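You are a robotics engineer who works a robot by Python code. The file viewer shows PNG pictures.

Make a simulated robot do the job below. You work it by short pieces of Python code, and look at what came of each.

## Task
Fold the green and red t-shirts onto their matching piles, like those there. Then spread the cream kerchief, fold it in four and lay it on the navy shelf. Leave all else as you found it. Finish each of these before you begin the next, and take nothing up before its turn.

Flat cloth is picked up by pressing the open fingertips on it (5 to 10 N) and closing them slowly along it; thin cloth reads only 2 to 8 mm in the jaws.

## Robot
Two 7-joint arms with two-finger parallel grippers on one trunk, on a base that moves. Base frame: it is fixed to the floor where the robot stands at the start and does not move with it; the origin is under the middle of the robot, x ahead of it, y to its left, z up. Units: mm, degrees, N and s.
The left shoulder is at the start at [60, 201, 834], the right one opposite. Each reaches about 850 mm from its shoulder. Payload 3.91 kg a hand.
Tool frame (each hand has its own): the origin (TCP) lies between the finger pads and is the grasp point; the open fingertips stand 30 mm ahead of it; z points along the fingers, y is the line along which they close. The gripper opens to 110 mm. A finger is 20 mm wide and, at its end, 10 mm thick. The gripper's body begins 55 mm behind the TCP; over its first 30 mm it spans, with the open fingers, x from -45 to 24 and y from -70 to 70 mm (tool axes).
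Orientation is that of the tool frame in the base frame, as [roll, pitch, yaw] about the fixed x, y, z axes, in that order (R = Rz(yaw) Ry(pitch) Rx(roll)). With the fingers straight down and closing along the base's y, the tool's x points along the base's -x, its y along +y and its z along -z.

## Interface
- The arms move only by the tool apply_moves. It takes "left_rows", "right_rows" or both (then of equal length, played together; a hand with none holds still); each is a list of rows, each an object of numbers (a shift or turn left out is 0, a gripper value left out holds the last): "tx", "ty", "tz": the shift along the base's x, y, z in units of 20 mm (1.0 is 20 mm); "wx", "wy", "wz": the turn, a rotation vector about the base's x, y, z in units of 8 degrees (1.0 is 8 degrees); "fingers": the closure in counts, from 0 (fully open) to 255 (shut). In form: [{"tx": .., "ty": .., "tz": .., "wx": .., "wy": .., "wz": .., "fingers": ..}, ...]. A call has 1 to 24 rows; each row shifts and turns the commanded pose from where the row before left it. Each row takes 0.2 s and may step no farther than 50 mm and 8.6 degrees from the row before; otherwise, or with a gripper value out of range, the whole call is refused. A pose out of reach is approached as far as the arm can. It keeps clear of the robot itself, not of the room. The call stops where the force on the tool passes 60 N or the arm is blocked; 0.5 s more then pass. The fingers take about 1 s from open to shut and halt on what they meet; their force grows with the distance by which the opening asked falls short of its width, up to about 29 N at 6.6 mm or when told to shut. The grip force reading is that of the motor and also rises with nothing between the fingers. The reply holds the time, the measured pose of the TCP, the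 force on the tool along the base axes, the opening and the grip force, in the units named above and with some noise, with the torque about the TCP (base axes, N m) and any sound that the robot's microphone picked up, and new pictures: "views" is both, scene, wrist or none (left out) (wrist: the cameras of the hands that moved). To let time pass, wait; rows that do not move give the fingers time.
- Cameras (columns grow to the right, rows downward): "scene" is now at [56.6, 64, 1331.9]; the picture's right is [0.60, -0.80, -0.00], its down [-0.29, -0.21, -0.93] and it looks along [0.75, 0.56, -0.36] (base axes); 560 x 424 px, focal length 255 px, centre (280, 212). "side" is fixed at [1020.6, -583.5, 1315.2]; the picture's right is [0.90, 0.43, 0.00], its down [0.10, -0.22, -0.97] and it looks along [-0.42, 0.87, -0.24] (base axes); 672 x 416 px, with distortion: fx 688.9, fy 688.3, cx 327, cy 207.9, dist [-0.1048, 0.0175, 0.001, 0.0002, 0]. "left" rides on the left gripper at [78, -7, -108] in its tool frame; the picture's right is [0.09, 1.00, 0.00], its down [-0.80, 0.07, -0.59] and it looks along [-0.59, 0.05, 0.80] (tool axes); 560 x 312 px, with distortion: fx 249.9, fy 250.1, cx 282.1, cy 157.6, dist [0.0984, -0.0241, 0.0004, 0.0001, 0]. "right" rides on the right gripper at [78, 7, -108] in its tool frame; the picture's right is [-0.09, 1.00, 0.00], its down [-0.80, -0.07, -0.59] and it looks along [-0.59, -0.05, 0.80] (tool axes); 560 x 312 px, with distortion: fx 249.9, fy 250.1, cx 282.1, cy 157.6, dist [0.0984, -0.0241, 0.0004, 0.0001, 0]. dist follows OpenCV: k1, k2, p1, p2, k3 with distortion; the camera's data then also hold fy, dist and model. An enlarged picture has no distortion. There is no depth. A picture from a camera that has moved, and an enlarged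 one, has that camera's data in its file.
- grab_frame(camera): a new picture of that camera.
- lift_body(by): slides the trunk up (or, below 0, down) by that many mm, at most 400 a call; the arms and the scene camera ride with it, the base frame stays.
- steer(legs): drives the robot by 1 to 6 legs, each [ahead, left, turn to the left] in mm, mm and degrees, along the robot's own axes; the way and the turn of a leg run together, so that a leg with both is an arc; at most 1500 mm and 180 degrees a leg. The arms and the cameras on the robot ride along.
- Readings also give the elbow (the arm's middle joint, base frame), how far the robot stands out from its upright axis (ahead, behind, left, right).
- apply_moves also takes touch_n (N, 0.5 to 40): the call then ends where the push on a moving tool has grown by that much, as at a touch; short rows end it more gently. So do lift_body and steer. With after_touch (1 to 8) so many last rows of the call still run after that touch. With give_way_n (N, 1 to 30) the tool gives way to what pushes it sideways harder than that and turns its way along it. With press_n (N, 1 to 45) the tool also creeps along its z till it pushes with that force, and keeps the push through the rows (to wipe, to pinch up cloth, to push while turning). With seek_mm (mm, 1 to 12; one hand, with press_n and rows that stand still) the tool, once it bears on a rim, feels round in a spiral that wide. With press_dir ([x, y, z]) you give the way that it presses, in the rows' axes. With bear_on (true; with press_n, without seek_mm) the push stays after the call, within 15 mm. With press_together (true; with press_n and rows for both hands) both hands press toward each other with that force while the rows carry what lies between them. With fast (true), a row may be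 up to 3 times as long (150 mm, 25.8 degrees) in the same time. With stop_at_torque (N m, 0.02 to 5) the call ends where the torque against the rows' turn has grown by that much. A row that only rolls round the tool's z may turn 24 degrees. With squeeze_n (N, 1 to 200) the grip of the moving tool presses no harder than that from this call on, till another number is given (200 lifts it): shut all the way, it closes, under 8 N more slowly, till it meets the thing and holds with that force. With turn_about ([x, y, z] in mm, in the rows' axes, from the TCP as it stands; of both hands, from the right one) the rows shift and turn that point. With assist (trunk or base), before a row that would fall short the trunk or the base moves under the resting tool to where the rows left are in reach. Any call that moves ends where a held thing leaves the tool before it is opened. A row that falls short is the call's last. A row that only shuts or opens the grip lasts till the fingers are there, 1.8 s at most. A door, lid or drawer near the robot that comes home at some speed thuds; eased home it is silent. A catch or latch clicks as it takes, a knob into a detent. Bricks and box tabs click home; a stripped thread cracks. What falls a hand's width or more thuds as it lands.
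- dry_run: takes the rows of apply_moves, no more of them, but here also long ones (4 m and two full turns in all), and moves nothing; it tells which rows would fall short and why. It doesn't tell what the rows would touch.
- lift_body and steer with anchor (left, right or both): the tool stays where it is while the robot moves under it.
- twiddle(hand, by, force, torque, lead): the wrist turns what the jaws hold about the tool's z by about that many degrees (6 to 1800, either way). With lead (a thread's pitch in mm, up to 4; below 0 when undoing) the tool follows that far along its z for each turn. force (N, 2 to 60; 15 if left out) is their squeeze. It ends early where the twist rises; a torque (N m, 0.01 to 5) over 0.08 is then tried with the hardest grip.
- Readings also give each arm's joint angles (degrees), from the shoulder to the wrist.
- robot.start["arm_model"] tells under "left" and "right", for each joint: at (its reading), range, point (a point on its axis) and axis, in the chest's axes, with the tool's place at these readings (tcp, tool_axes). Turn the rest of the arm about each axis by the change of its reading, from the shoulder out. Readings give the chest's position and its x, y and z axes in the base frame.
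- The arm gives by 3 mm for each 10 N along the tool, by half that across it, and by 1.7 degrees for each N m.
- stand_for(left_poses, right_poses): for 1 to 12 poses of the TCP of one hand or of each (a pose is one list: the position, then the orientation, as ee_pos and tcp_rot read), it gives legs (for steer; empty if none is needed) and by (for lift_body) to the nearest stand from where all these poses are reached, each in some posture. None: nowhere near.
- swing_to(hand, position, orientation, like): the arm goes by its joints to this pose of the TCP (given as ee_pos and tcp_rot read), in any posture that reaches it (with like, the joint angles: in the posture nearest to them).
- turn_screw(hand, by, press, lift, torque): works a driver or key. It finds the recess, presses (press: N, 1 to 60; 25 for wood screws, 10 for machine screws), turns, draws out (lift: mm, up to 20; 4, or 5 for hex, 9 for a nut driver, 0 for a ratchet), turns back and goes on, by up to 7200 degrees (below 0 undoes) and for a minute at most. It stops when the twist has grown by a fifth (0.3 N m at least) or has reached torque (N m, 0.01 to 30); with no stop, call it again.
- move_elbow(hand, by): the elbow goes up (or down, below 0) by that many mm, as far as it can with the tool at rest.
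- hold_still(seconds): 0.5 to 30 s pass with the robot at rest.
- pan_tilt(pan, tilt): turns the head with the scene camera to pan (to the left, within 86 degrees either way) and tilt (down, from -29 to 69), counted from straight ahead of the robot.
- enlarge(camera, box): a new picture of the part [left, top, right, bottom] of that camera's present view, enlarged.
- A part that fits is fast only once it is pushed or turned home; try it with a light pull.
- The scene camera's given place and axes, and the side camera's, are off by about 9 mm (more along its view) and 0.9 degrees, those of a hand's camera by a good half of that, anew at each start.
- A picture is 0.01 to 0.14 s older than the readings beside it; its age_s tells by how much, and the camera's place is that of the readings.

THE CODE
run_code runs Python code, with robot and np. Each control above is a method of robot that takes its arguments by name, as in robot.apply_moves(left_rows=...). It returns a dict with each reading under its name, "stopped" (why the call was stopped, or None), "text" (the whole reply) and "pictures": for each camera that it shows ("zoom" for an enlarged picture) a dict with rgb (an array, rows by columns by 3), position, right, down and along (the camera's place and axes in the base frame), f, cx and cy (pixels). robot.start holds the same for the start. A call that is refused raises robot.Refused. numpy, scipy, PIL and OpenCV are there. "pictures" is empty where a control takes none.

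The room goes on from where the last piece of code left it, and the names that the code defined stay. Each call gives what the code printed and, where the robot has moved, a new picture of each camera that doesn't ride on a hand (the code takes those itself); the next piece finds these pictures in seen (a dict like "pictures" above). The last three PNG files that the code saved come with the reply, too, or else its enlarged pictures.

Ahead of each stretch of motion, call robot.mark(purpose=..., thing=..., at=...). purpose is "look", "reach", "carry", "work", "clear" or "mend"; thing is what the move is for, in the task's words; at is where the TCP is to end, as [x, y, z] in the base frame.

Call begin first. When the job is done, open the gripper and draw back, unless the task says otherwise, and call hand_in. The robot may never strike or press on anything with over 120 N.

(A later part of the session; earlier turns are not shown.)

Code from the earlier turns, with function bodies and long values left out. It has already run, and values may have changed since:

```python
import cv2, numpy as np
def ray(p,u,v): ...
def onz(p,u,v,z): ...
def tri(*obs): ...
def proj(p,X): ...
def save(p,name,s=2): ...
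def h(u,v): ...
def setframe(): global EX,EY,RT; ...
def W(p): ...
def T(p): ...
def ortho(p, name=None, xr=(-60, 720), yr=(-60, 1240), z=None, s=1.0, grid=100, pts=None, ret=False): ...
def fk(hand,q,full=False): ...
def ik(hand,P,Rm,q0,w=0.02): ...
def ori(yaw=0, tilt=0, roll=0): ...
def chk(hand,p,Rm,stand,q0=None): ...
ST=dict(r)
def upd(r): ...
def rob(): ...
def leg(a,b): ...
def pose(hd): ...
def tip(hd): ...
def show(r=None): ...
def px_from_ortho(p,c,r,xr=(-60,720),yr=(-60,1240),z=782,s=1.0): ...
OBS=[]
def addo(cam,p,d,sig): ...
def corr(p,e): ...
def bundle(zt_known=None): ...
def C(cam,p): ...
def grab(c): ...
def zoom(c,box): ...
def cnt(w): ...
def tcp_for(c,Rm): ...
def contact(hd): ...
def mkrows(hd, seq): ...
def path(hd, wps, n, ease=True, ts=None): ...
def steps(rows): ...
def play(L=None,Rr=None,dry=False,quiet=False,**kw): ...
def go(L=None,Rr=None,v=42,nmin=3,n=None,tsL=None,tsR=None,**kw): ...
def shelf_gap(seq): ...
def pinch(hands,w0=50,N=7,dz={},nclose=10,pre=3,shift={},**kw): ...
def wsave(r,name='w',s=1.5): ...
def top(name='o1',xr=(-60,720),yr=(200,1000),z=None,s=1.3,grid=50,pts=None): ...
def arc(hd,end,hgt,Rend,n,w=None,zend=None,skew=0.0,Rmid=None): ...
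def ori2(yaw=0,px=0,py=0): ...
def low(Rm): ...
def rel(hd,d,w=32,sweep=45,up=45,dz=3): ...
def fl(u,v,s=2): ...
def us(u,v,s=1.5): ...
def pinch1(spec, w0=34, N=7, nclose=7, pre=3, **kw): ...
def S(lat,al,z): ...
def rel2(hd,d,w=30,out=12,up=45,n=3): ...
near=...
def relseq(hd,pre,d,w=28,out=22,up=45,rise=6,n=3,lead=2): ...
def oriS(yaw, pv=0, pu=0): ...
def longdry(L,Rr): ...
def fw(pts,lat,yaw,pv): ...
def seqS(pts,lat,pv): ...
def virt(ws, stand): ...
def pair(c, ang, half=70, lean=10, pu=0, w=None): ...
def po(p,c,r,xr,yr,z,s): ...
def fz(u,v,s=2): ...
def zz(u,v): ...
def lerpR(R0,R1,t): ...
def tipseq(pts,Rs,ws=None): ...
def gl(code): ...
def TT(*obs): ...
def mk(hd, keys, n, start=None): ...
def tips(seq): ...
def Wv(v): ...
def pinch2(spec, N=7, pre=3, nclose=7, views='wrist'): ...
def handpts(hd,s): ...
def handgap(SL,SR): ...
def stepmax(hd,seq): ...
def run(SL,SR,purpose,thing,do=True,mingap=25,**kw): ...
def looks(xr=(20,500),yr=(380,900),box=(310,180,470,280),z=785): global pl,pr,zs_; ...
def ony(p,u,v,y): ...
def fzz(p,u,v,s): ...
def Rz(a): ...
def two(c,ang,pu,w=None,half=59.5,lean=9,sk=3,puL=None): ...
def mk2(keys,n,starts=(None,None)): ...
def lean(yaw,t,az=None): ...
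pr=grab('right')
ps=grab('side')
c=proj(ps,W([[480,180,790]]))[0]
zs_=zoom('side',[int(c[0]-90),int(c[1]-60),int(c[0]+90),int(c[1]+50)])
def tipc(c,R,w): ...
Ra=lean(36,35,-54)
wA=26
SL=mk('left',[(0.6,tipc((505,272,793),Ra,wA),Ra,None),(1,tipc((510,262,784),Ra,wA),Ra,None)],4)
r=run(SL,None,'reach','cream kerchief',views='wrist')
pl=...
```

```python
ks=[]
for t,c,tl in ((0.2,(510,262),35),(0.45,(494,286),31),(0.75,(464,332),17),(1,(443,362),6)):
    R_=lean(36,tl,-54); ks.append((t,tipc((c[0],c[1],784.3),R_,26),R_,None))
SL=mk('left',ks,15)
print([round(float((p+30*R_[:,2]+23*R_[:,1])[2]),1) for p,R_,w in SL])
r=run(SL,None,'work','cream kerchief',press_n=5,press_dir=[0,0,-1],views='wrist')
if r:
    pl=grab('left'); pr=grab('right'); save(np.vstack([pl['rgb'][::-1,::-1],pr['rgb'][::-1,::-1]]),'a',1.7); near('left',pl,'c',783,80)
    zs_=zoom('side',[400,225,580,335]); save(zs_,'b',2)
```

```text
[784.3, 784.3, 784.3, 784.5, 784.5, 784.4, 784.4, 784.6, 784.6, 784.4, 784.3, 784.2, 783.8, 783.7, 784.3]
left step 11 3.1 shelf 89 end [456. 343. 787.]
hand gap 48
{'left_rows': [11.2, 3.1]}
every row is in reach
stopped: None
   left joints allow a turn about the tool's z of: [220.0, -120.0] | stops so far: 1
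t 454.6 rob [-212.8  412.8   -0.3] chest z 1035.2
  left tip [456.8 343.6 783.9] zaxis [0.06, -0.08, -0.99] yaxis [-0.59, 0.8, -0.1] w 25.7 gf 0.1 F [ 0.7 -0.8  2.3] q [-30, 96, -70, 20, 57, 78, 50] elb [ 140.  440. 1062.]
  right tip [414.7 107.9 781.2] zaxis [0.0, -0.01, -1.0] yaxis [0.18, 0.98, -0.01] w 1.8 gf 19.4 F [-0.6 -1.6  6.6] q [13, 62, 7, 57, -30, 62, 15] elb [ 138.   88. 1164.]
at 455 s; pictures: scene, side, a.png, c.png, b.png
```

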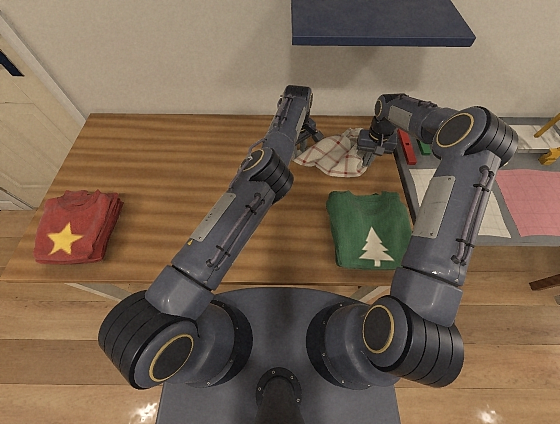

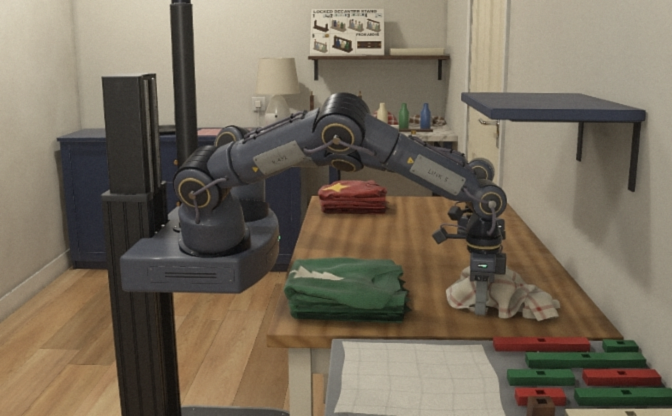

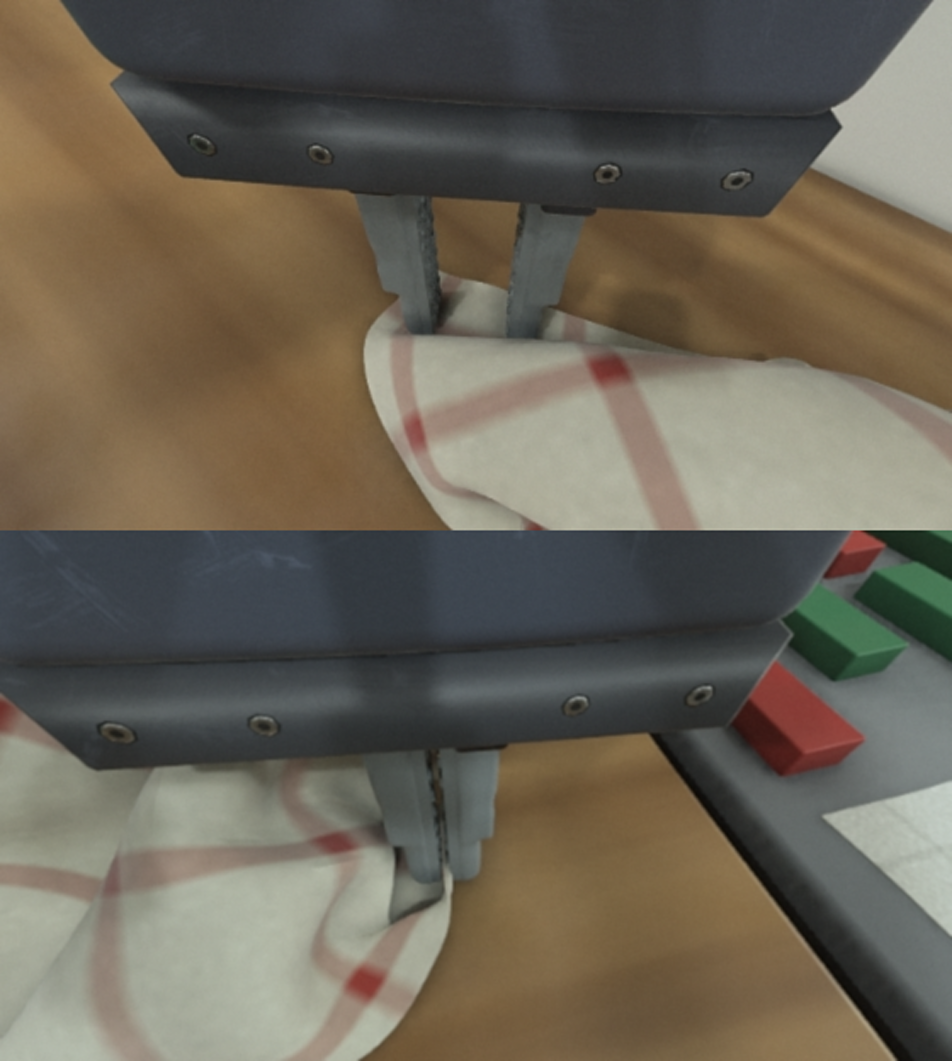

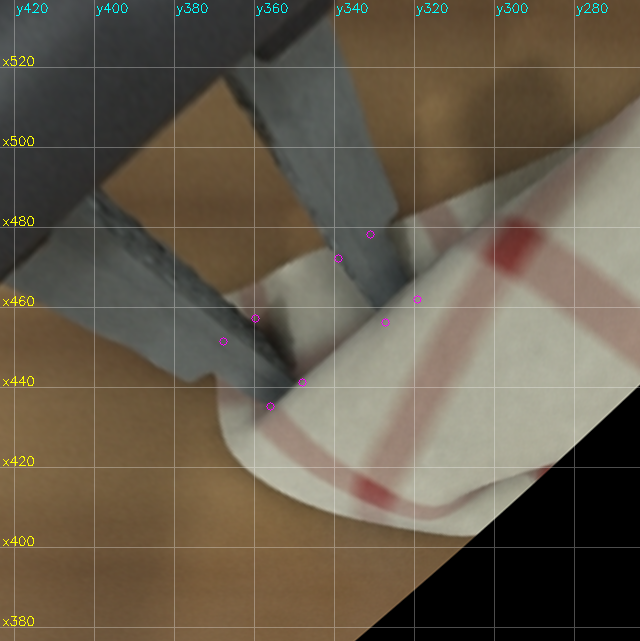

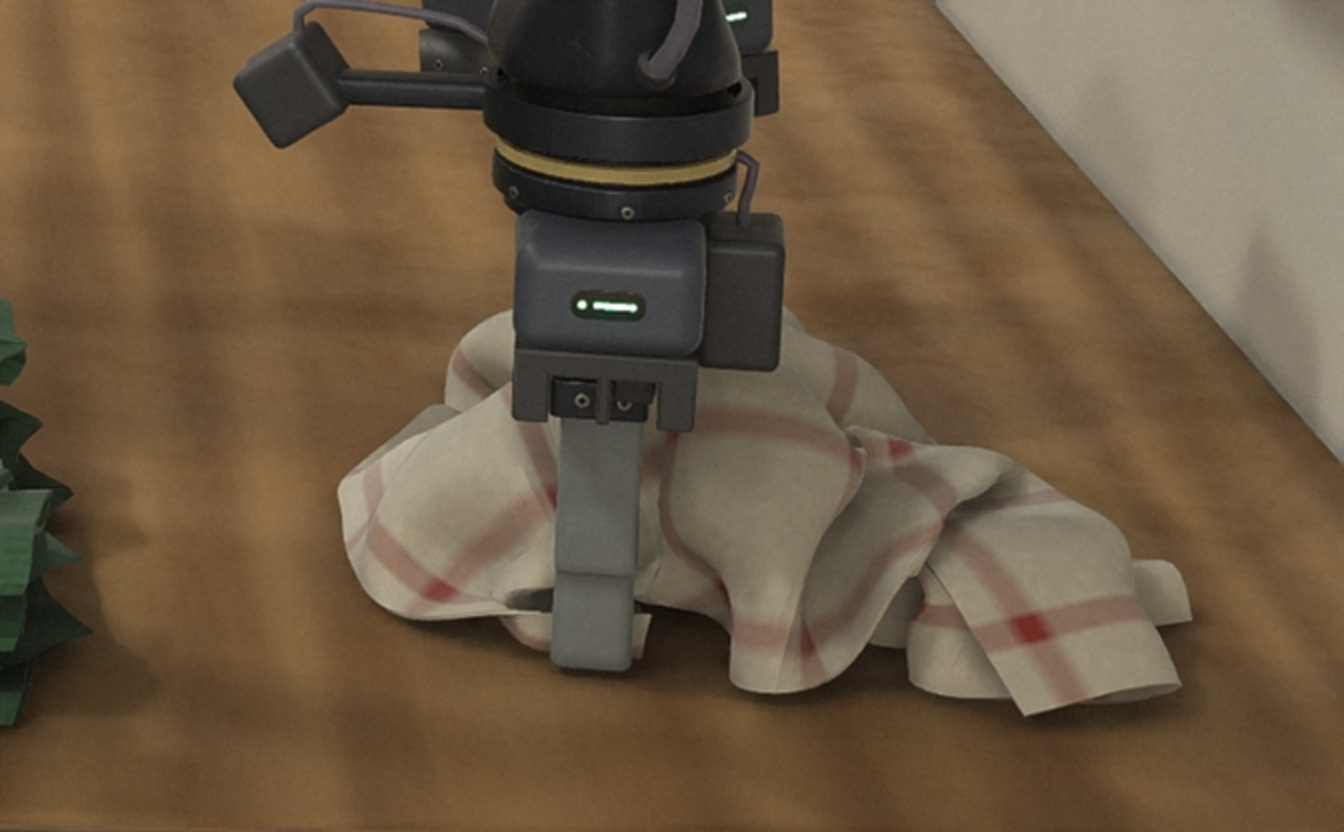

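```python
Rv=ori2(30,0,0)
SL=mk('left',[(0.4,(455.5,345,789),lean(34,4,-54),None),(1,(447.5,352.5,786.5),Rv,None)],3)
r=run(SL,None,'reach','cream kerchief',views='wrist')
if r:
    pl=grab('left'); z=zoom('left',[200,60,380,190]); save(z['rgb'][::-1,::-1],'a',1.5); near('left',pl,'c',782,60)
```

```text
left step 5 3.1 shelf 86 end [448. 352. 786.]
hand gap 96
{'left_rows': [4.9, 3.1]}
every row is in reach
stopped: None
   left joints allow a turn about the tool's z of: [220.0, -120.0] | stops so far: 1
t 455.9 rob [-212.8  412.9   -0.3] chest z 1035.2
  left tip [447.4 353.  784.7] zaxis [-0.0, -0.0, -1.0] yaxis [-0.5, 0.86, -0.0] w 26.0 gf 0.0 F [-0.4 -0.2 -0.6] q [-25, 98, -71, 8, 53, 86, 50] elb [ 151.  459. 1042.]
  right tip [414.8 108.1 781.3] zaxis [0.0, -0.01, -1.0] yaxis [0.18, 0.98, -0.01] w 1.8 gf 19.3 F [-0.4 -1.   6.2] q [13, 61, 7, 57, -30, 62, 15] elb [ 137.   89. 1165.]
at 456 s; pictures: scene, side, a.png, c.png
```

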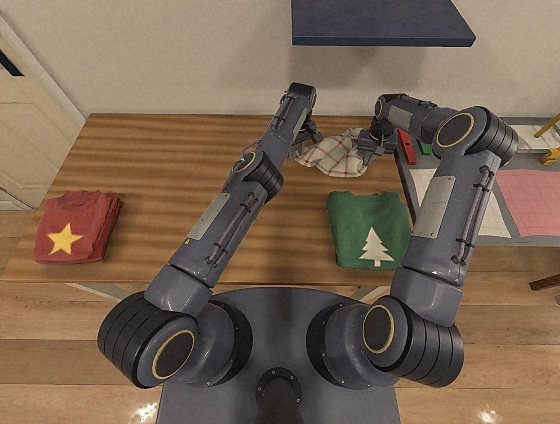

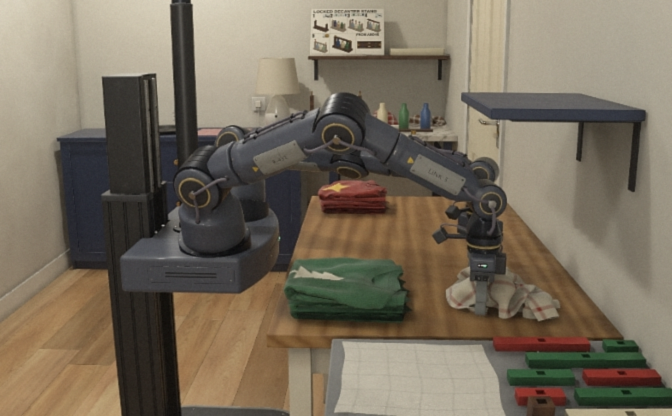

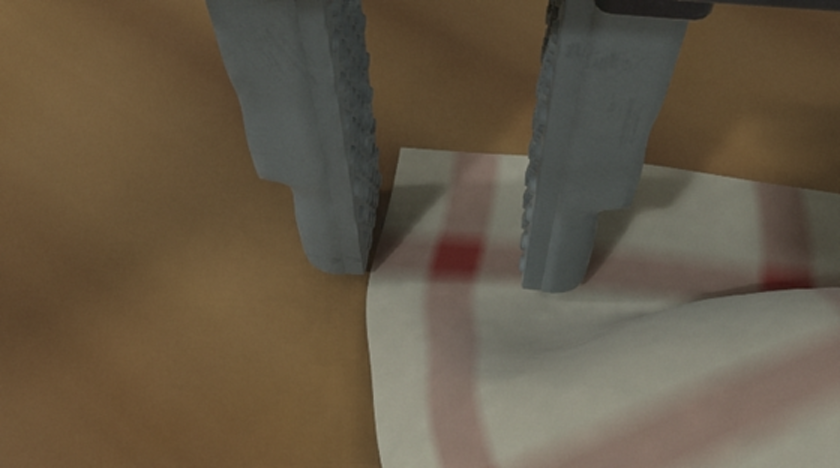

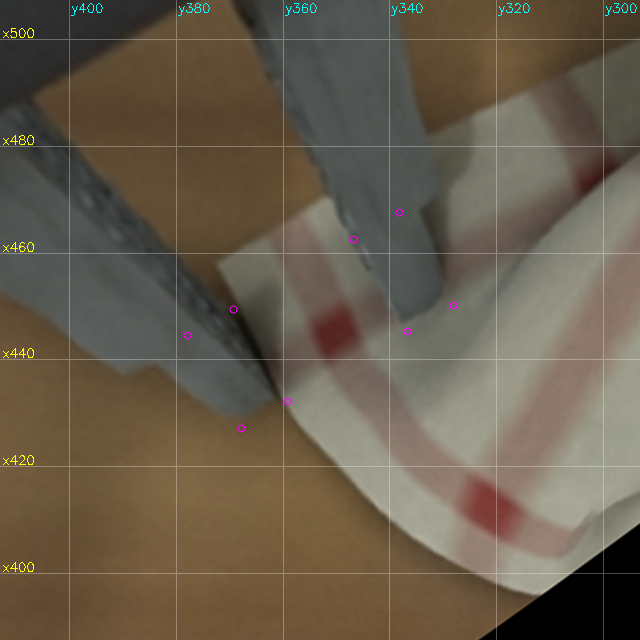

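```python
c=tip('left')+np.array([0.5,-0.86,0])*4.5+np.array([0.86,0.5,0])*2.0; c[2]=783.5
SL=mk('left',[(1,c,Rv,None)],1)
r=run(SL,None,'reach','cream kerchief',quiet=True)
if r:
    pinch2({'left':(0.5*10,-0.86*10)},N=6.5,pre=3,nclose=7)
    pl=grab('left'); z=zoom('left',[200,60,380,190]); save(z['rgb'][::-1,::-1],'a',1.5)
```

```text
left step 5 0.3 shelf 90 end [451. 350. 784.]
hand gap 100
{'left_rows': [5.1, 0.3]}
every row is in reach
stopped: None
   left hand out of reach, approached as far as the arm can: row 4 (row 4: joint 4 at its end (1 is at the shoulder); short by 0.0 mm and 0.0 degrees) | left joints allow a turn about the tool's z of: [220.0, -120.0] | stops so far: 1
t 457.7 rob [-212.8  412.8   -0.3] chest z 1035.2
  left tip [449.2 349.7 781.5] zaxis [0.01, -0.0, -1.0] yaxis [-0.5, 0.87, -0.01] w 21.6 gf 1.5 F [0.2 0.4 7.6] q [-23, 99, -71, 3, 53, 87, 52] elb [ 157.  469. 1031.]
  right tip [414.8 108.1 781.2] zaxis [0.0, -0.01, -1.0] yaxis [0.18, 0.98, -0.01] w 1.8 gf 18.8 F [-0.  -1.4  6.6] q [13, 62, 7, 57, -30, 62, 15] elb [ 138.   88. 1164.]
at 458 s; pictures: scene, side, a.png
```

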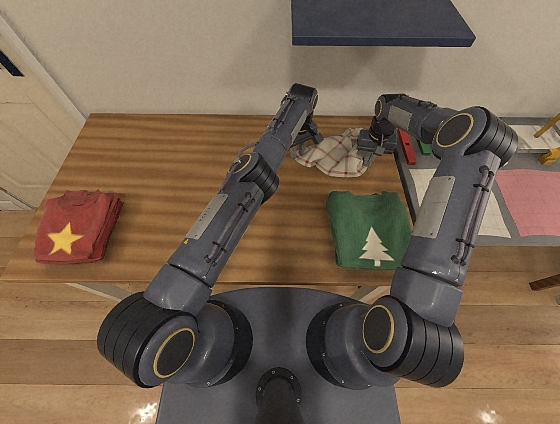

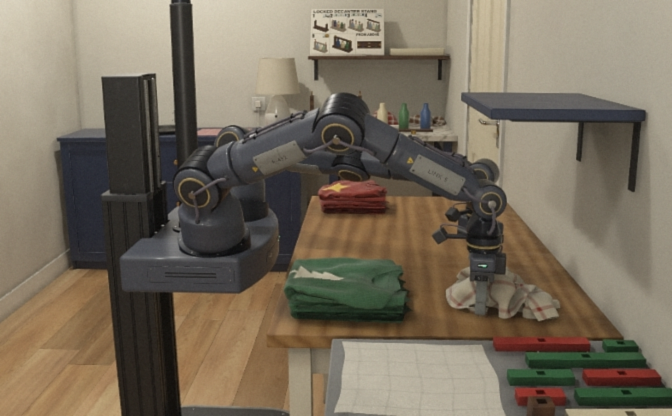

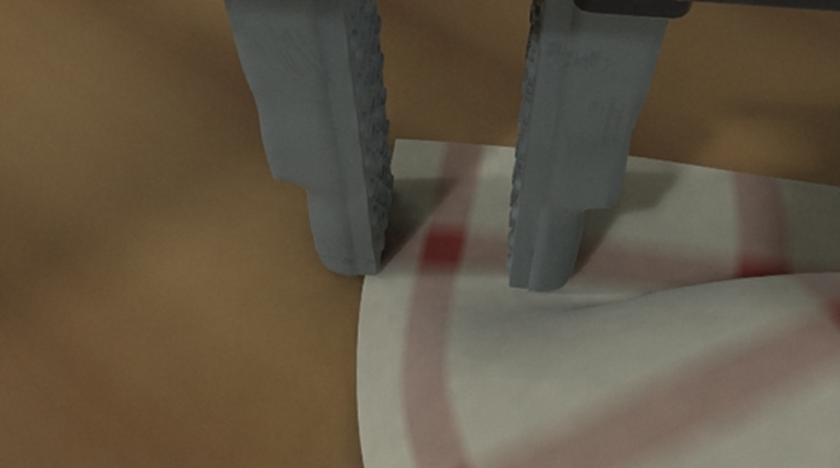

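```python
robot.mark(purpose='reach',thing='cream kerchief',at=W([444,345,811]).tolist())
pinch2({'left':(-5,-5)},N=6.5,pre=0,nclose=7)
pl=grab('left'); z=zoom('left',[200,60,380,190]); save(z['rgb'][::-1,::-1],'a',1.5)
```

```text
stopped: None
   left joints allow a turn about the tool's z of: [220.0, -120.0] | stops so far: 1
t 461.1 rob [-212.8  412.9   -0.3] chest z 1035.2
  left tip [444.3 345.5 781.5] zaxis [0.01, 0.0, -1.0] yaxis [-0.5, 0.87, -0.0] w 0.0 gf 22.8 F [0.1 0.8 4.8] q [-27, 98, -71, 10, 53, 85, 50] elb [ 147.  451. 1044.]
  right tip [414.8 108.2 781.2] zaxis [0.0, -0.01, -1.0] yaxis [0.18, 0.98, -0.01] w 1.8 gf 19.1 F [-0.1 -1.   7.7] q [13, 62, 7, 57, -30, 62, 15] elb [ 138.   88. 1164.]
at 461 s; pictures: scene, side, a.png
```

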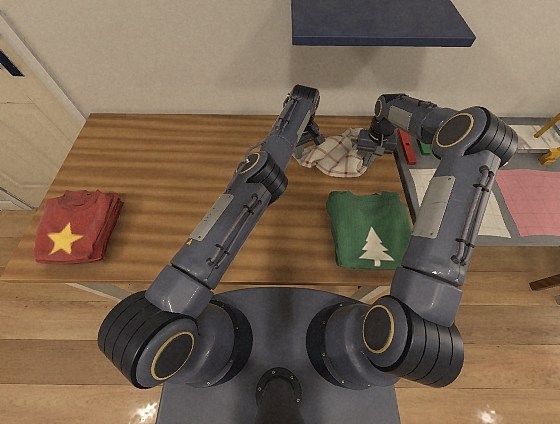

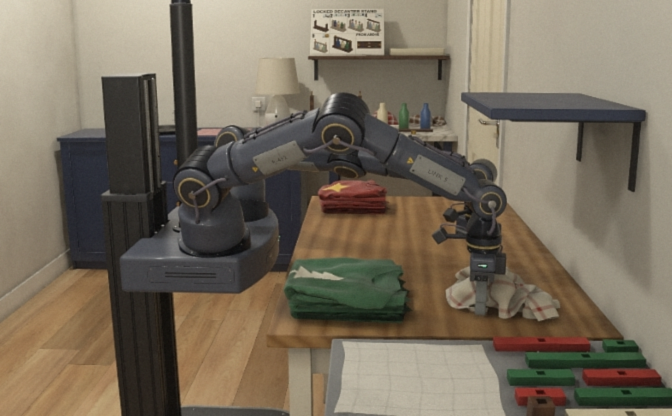

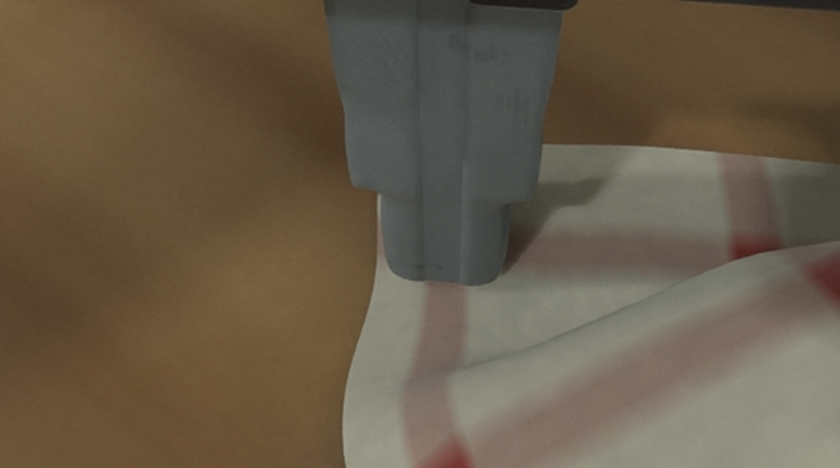

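```python
c0=tip('left'); Rv=ori2(28,0,0)
e=np.array([430,383,c0[2]-1.3])
SL=mk('left',[(0.5,e,Rv,0),(0.65,e+[0,0,7],Rv,0),(1,e+[8,-14,9],Rv,46)],10)
print([(None if w is None else round(w)) for p,R_,w in SL])
r=run(SL,None,'mend','cream kerchief',views='wrist')
if r:
    pl=grab('left'); save(pl['rgb'][::-1,::-1],'a',2); near('left',pl,'c',782,70)
```

```text
[None, None, None, None, None, None, 7, 20, 33, 46]
left step 12 0.4 shelf 85 end [438. 369. 789.]
hand gap 102
{'left_rows': [11.9, 0.4]}
every row is in reach
stopped: None
   left joints allow a turn about the tool's z of: [210.0, -130.0] | stops so far: 1
t 464.1 rob [-212.8  412.8   -0.3] chest z 1035.2
  left tip [437.3 368.  786.5] zaxis [-0.01, -0.0, -1.0] yaxis [-0.47, 0.88, -0.0] w 46.3 gf 0.1 F [-0.  -0.5 -0.5] q [-32, 94, -68, 25, 52, 81, 40] elb [ 135.  433. 1074.]
  right tip [414.8 108.2 781.2] zaxis [0.0, -0.0, -1.0] yaxis [0.18, 0.98, -0.0] w 1.8 gf 19.1 F [-0.3 -1.   6.8] q [13, 61, 7, 57, -30, 62, 15] elb [ 137.   89. 1164.]
at 464 s; pictures: scene, side, a.png, c.png
```

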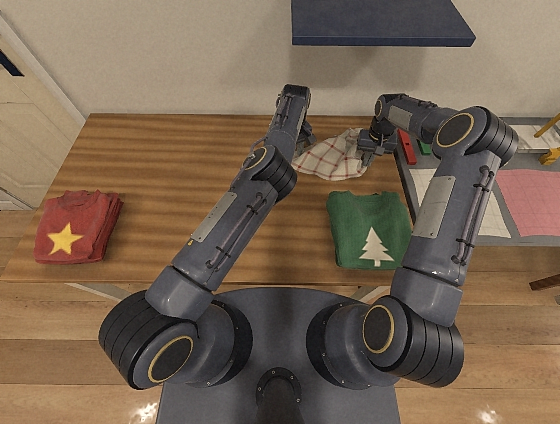

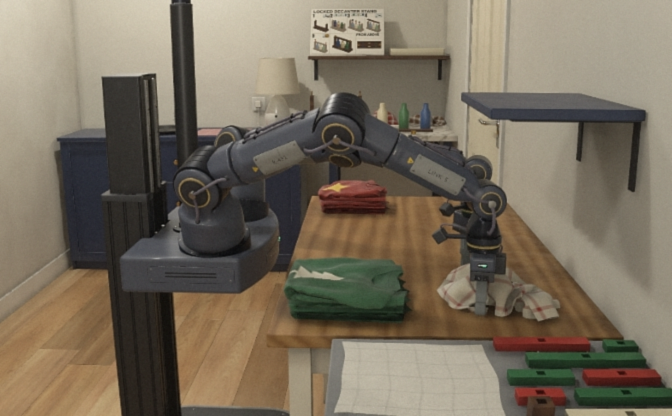

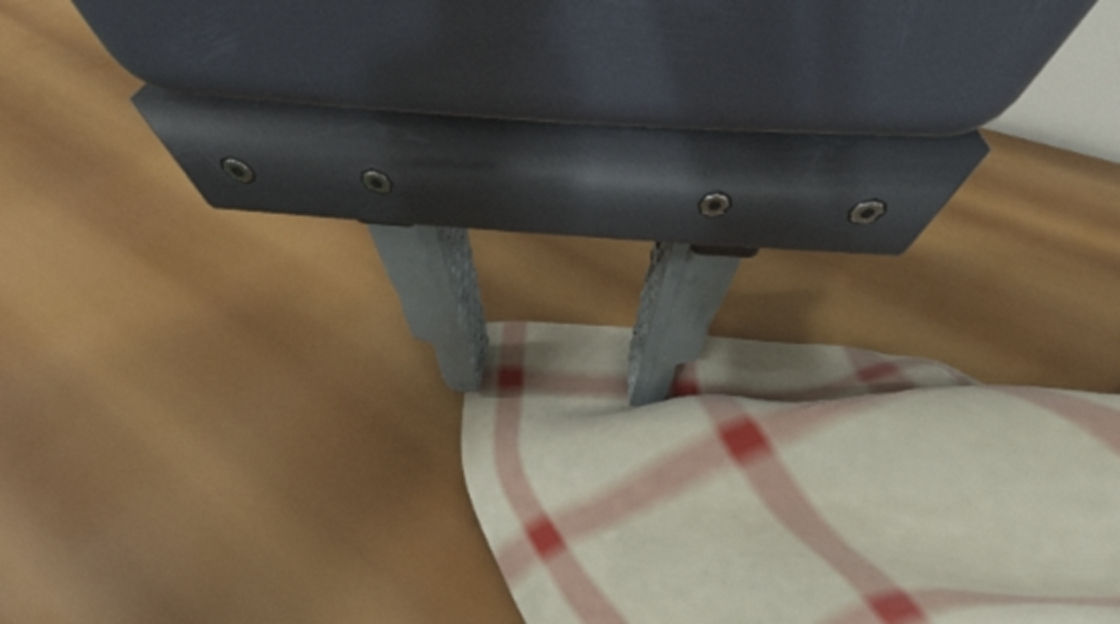

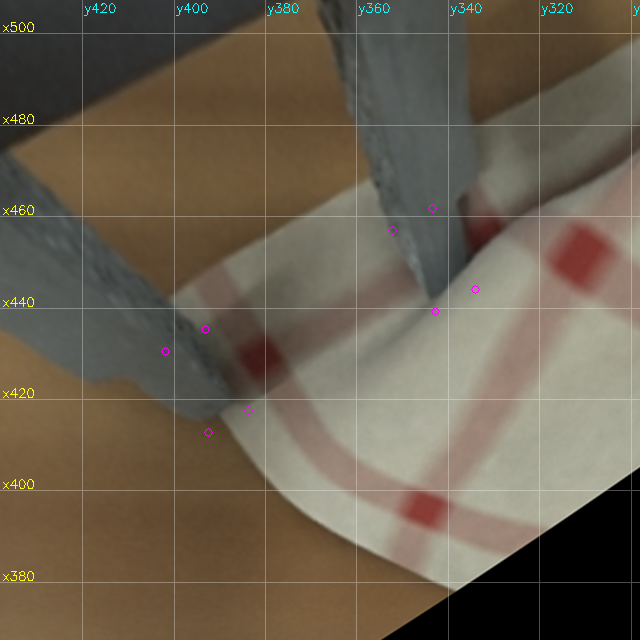

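```python
c=tip('left')+np.array([0.88,0.47,0])*3+np.array([0.47,-0.88,0])*1; c[2]=783.5
SL=mk('left',[(1,c,Rv,None)],1)
r=run(SL,None,'reach','cream kerchief',quiet=True)
if r:
    pinch2({'left':(0.47*4,-0.88*4)},N=8,pre=3,nclose=11)
    pl=grab('left'); z=zoom('left',[180,50,400,210]); save(z['rgb'][::-1,::-1],'a',1.5)
```

```text
left step 4 0.5 shelf 90 end [440. 369. 784.]
hand gap 123
{'left_rows': [4.2, 0.5]}
every row is in reach
stopped: None
   left joints allow a turn about the tool's z of: [220.0, -130.0] | stops so far: 1
t 471.0 rob [-212.8  412.9   -0.3] chest z 1035.2
  left tip [442.7 365.2 781.4] zaxis [0.0, 0.0, -1.0] yaxis [-0.47, 0.88, -0.0] w 2.6 gf 29.8 F [-2.3  0.3  9.7] q [-30, 95, -68, 21, 51, 81, 42] elb [ 140.  440. 1064.]
  right tip [414.8 108.2 781.3] zaxis [0.0, -0.0, -1.0] yaxis [0.18, 0.98, -0.0] w 1.8 gf 19.5 F [ 0.5 -1.3  5.7] q [13, 62, 7, 56, -30, 62, 15] elb [ 138.   88. 1164.]
at 471 s; pictures: scene, side, a.png
```

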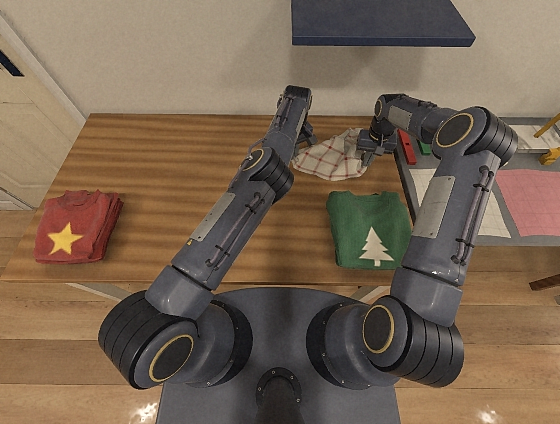

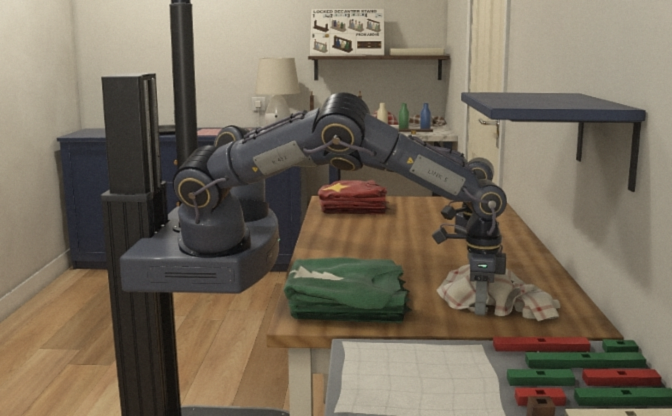

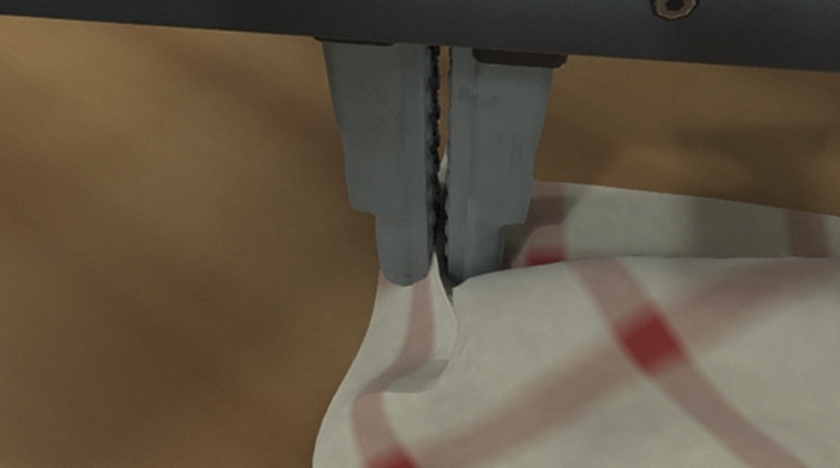

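```python
SL=mk('left',[(0.35,(441,367,800),ori2(32,2,0),None),(1,(425,405,848),ori2(55,10,0),None)],7)
SR=mk('right',[(0.35,(415,111,800),ori2(-14,2,0),None),(1,(420,150,848),ori2(-38,10,0),None)],7)
r=run(SL,SR,'carry','cream kerchief')
if r and not r['stopped'] and ST['left_width']>0.8 and ST['right_width']>0.8:
    robot.mark(purpose='carry',thing='cream kerchief',at=W([420,360,878]).tolist())
    r=upd(robot.steer(legs=[leg(rob(),[-213,620,0])])); show(r)
looks(xr=(250,660),yr=(200,750),box=(370,180,570,320))
```

```text
left step 19 5.3 shelf 32 end [425. 405. 848.]
right step 18 5.6 shelf 31 end [420. 150. 848.]
hand gap 83
{'left_rows': [19.2, 5.3], 'right_rows': [18.4, 5.6]}
every row is in reach
stopped: None
   left joints allow a turn about the tool's z of: [260.0, -120.0] | right joints allow a turn about the tool's z of: [160.0, -240.0] | stops so far: 1
t 472.8 rob [-212.8  412.8   -0.3] chest z 1034.6
  left tip [424.  405.7 843.4] zaxis [0.17, -0.0, -0.99] yaxis [-0.81, 0.57, -0.14] w 2.6 gf 28.9 F [ 0.1 -0.1 -0.4] q [-47, 84, -72, 57, 56, 66, 51] elb [  78.  390. 1151.]
  right tip [419.2 150.3 845. ] zaxis [0.17, 0.0, -0.99] yaxis [0.6, 0.79, 0.11] w 1.8 gf 19.6 F [-0.4 -0.6 -0.6] q [5, 50, 2, 70, -26, 51, 47] elb [ 107.  111. 1231.]
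stopped: None
   stops so far: 1
t 474.5 rob [-212.6  615.6    0.4] chest z 1034.5
  left tip [423.6 615.1 843.8] zaxis [0.17, -0.0, -0.99] yaxis [-0.81, 0.57, -0.14] w 2.6 gf 29.1 F [ 0.2 -0.4 -0.3] q [-47, 84, -72, 57, 56, 66, 51] elb [  77.  599. 1151.]
  right tip [420.4 359.9 844.3] zaxis [0.17, 0.0, -0.99] yaxis [0.6, 0.79, 0.11] w 1.8 gf 19.1 F [-0.5 -0.5 -0.7] q [5, 50, 2, 70, -26, 51, 47] elb [ 107.  321. 1230.]
at 475 s; pictures: scene, side, b.png, a.png, c.png
```

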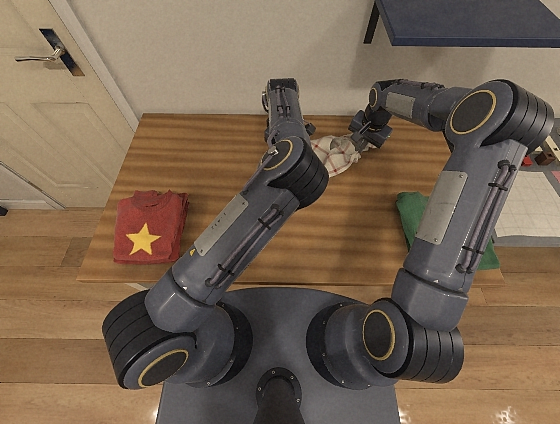

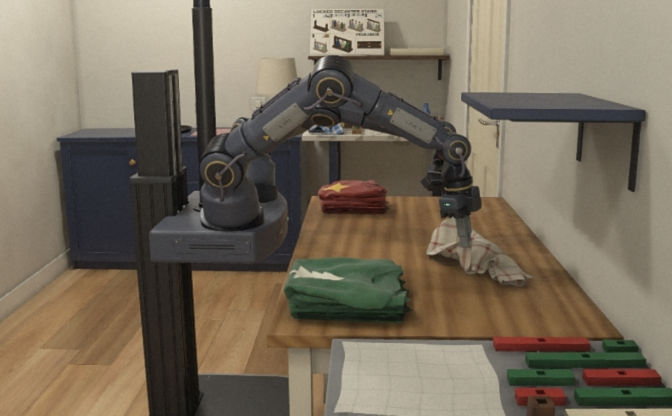

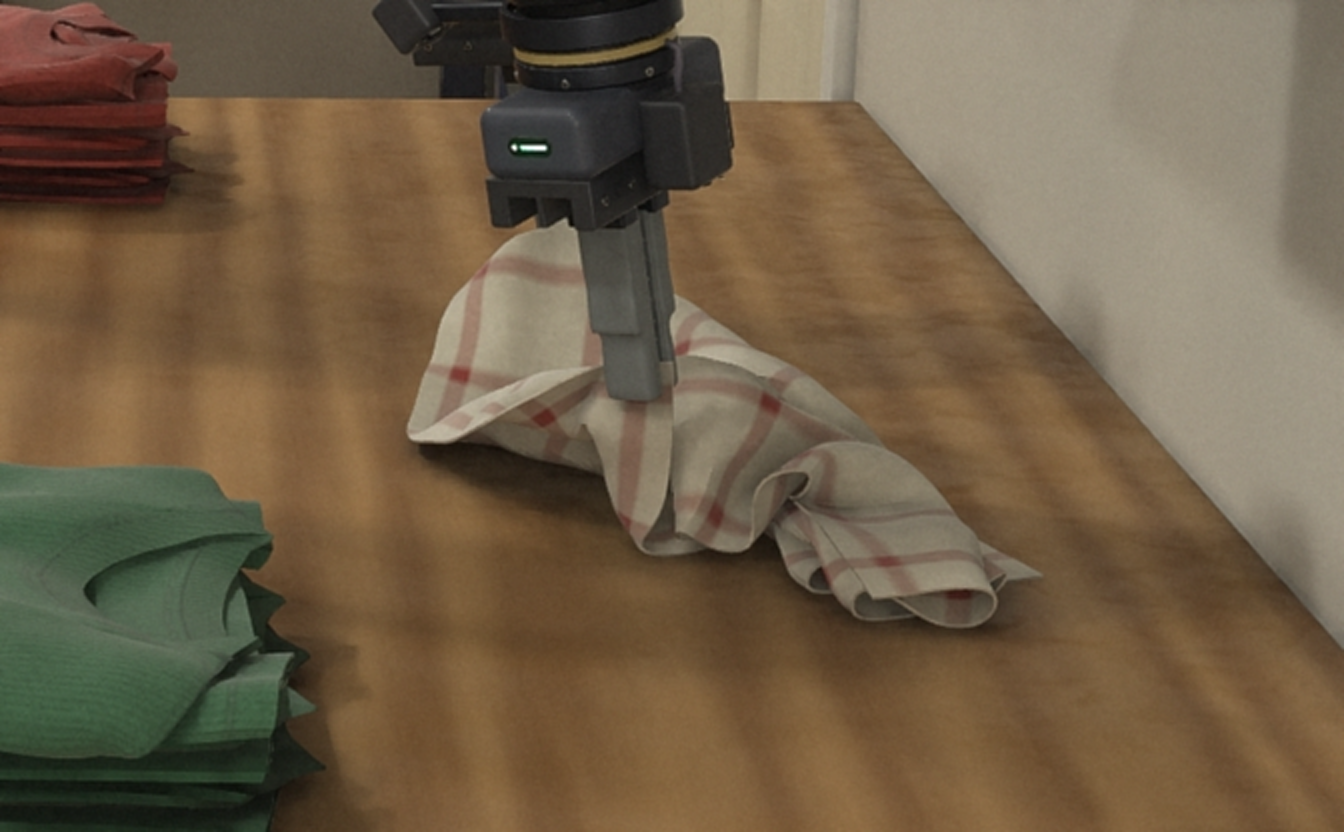

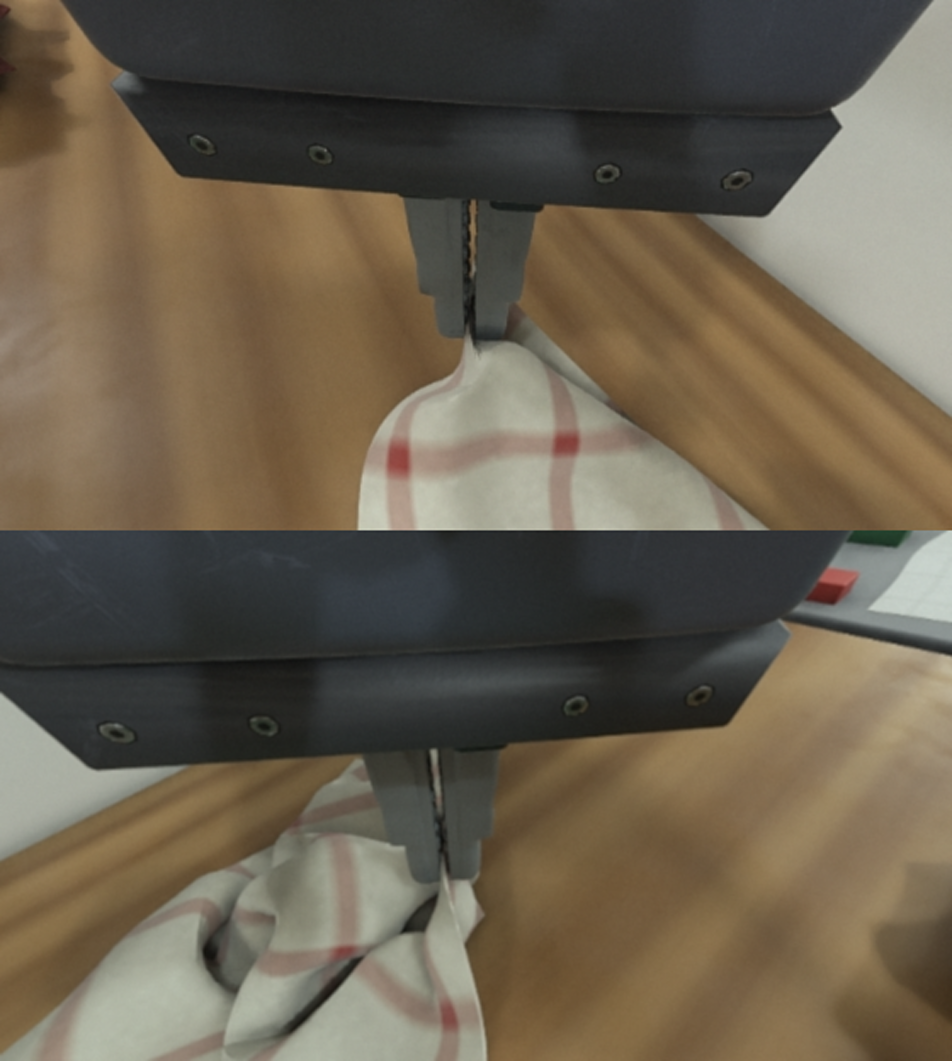

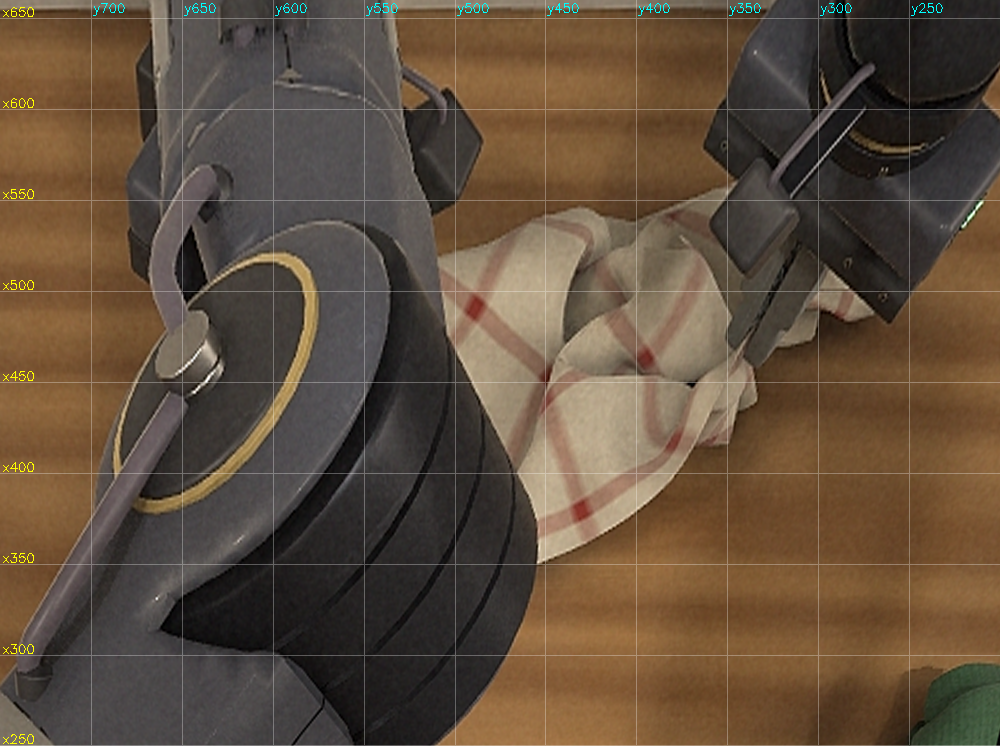

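```python
YC=616
SL=mk('left',[(0.3,(430,725,880),ori2(68,18,0),None),(0.6,(440,752,1030),ori2(76,32,0),None),(1,(445,755,1190),ori2(80,45,0),None)],18)
SR=mk('right',[(0.3,(430,462,880),ori2(-58,18,0),None),(0.6,(440,481,1030),ori2(-72,32,0),None),(1,(445,483,1190),ori2(-80,45,0),None)],18)
r=run(SL,SR,'work','cream kerchief')
if r:
    save(zoom('side',[340,50,560,290]),'b',1.5)
    r2=grab('scene'); save(r2,'a',2)
```

```text
left step 33 3.0 shelf 193 end [ 445.  755. 1190.]
right step 33 4.1 shelf 33 end [ 445.  483. 1190.]
hand gap 65
{'left_rows': [33.1, 3.0], 'right_rows': [32.9, 4.1]}
every row is in reach
stopped: None
   left joints allow a turn about the tool's z of: [270.0, -120.0] | right joints allow a turn about the tool's z of: [100.0, -290.0] | stops so far: 1
t 478.8 rob [-212.6  615.5    0.4] chest z 1034.3
  left tip [ 445.3  756.2 1189.9] zaxis [0.71, -0.0, -0.71] yaxis [-0.69, 0.17, -0.7] w 2.6 gf 28.6 F [0.6 0.3 0. ] q [-60, 56, -96, 68, 56, 59, 57] elb [ -12.  654. 1296.]
  right tip [ 445.2  483.9 1190.2] zaxis [0.71, 0.0, -0.71] yaxis [0.7, 0.18, 0.7] w 1.8 gf 18.7 F [-1.   0.5 -3. ] q [-32, 27, -15, 68, -28, 50, 103] elb [ -21.  388. 1345.]
at 479 s; pictures: scene, side, b.png, a.png
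```

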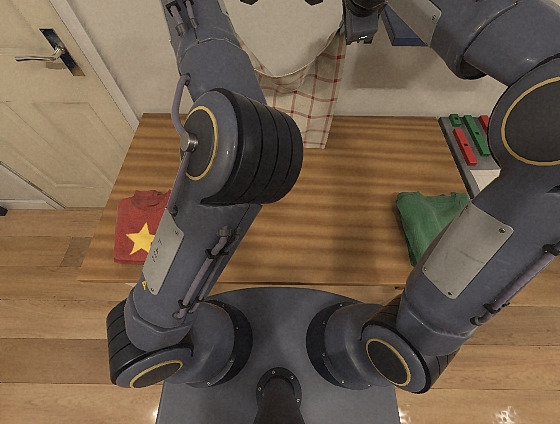

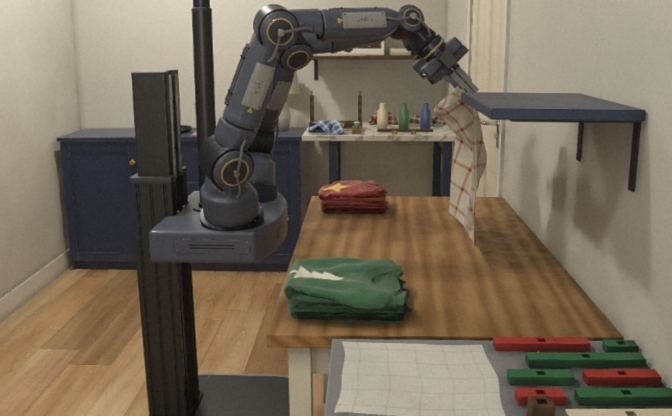

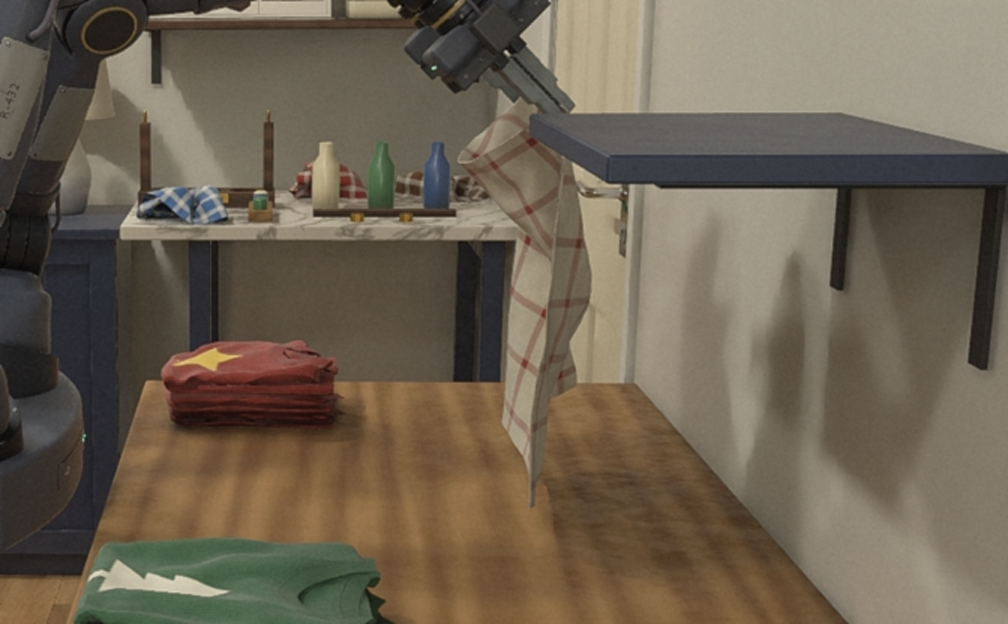

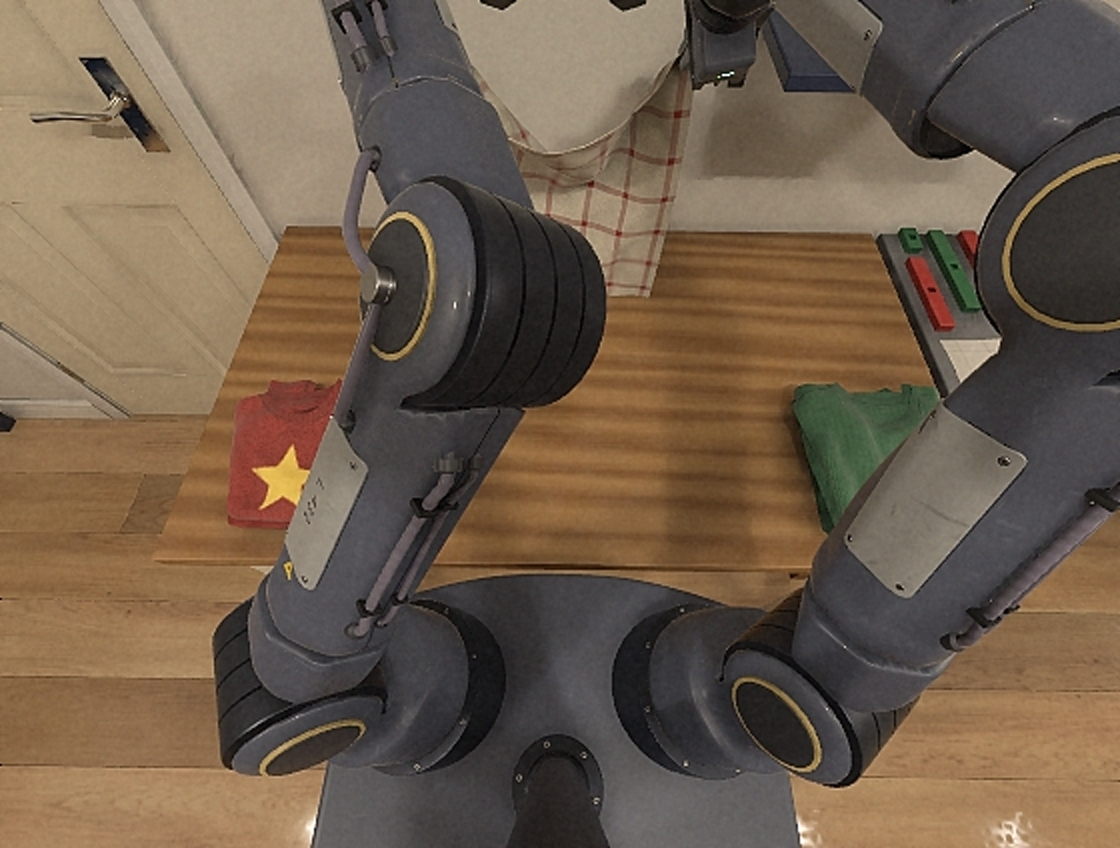

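```python
zs_=zoom('side',[340,50,560,290]); zc=zoom('scene',[230,10,370,160]); save(zc,'a',2)
print(zs_['rgb'].shape, zc['rgb'].shape)
print(TT((r2,650/2,296/2),(zs_,532/1.5,506/1.5)))
pl=grab('left'); pr=grab('right'); save(np.vstack([pl['rgb'][::-1,::-1],pr['rgb'][::-1,::-1]]),'b',1.7)
```

```text
(416, 672, 3) (424, 560, 3)
(array([436. , 466.4, 819.9]), [9.3, 9.3])
at 482 s; pictures: a.png, b.png
```

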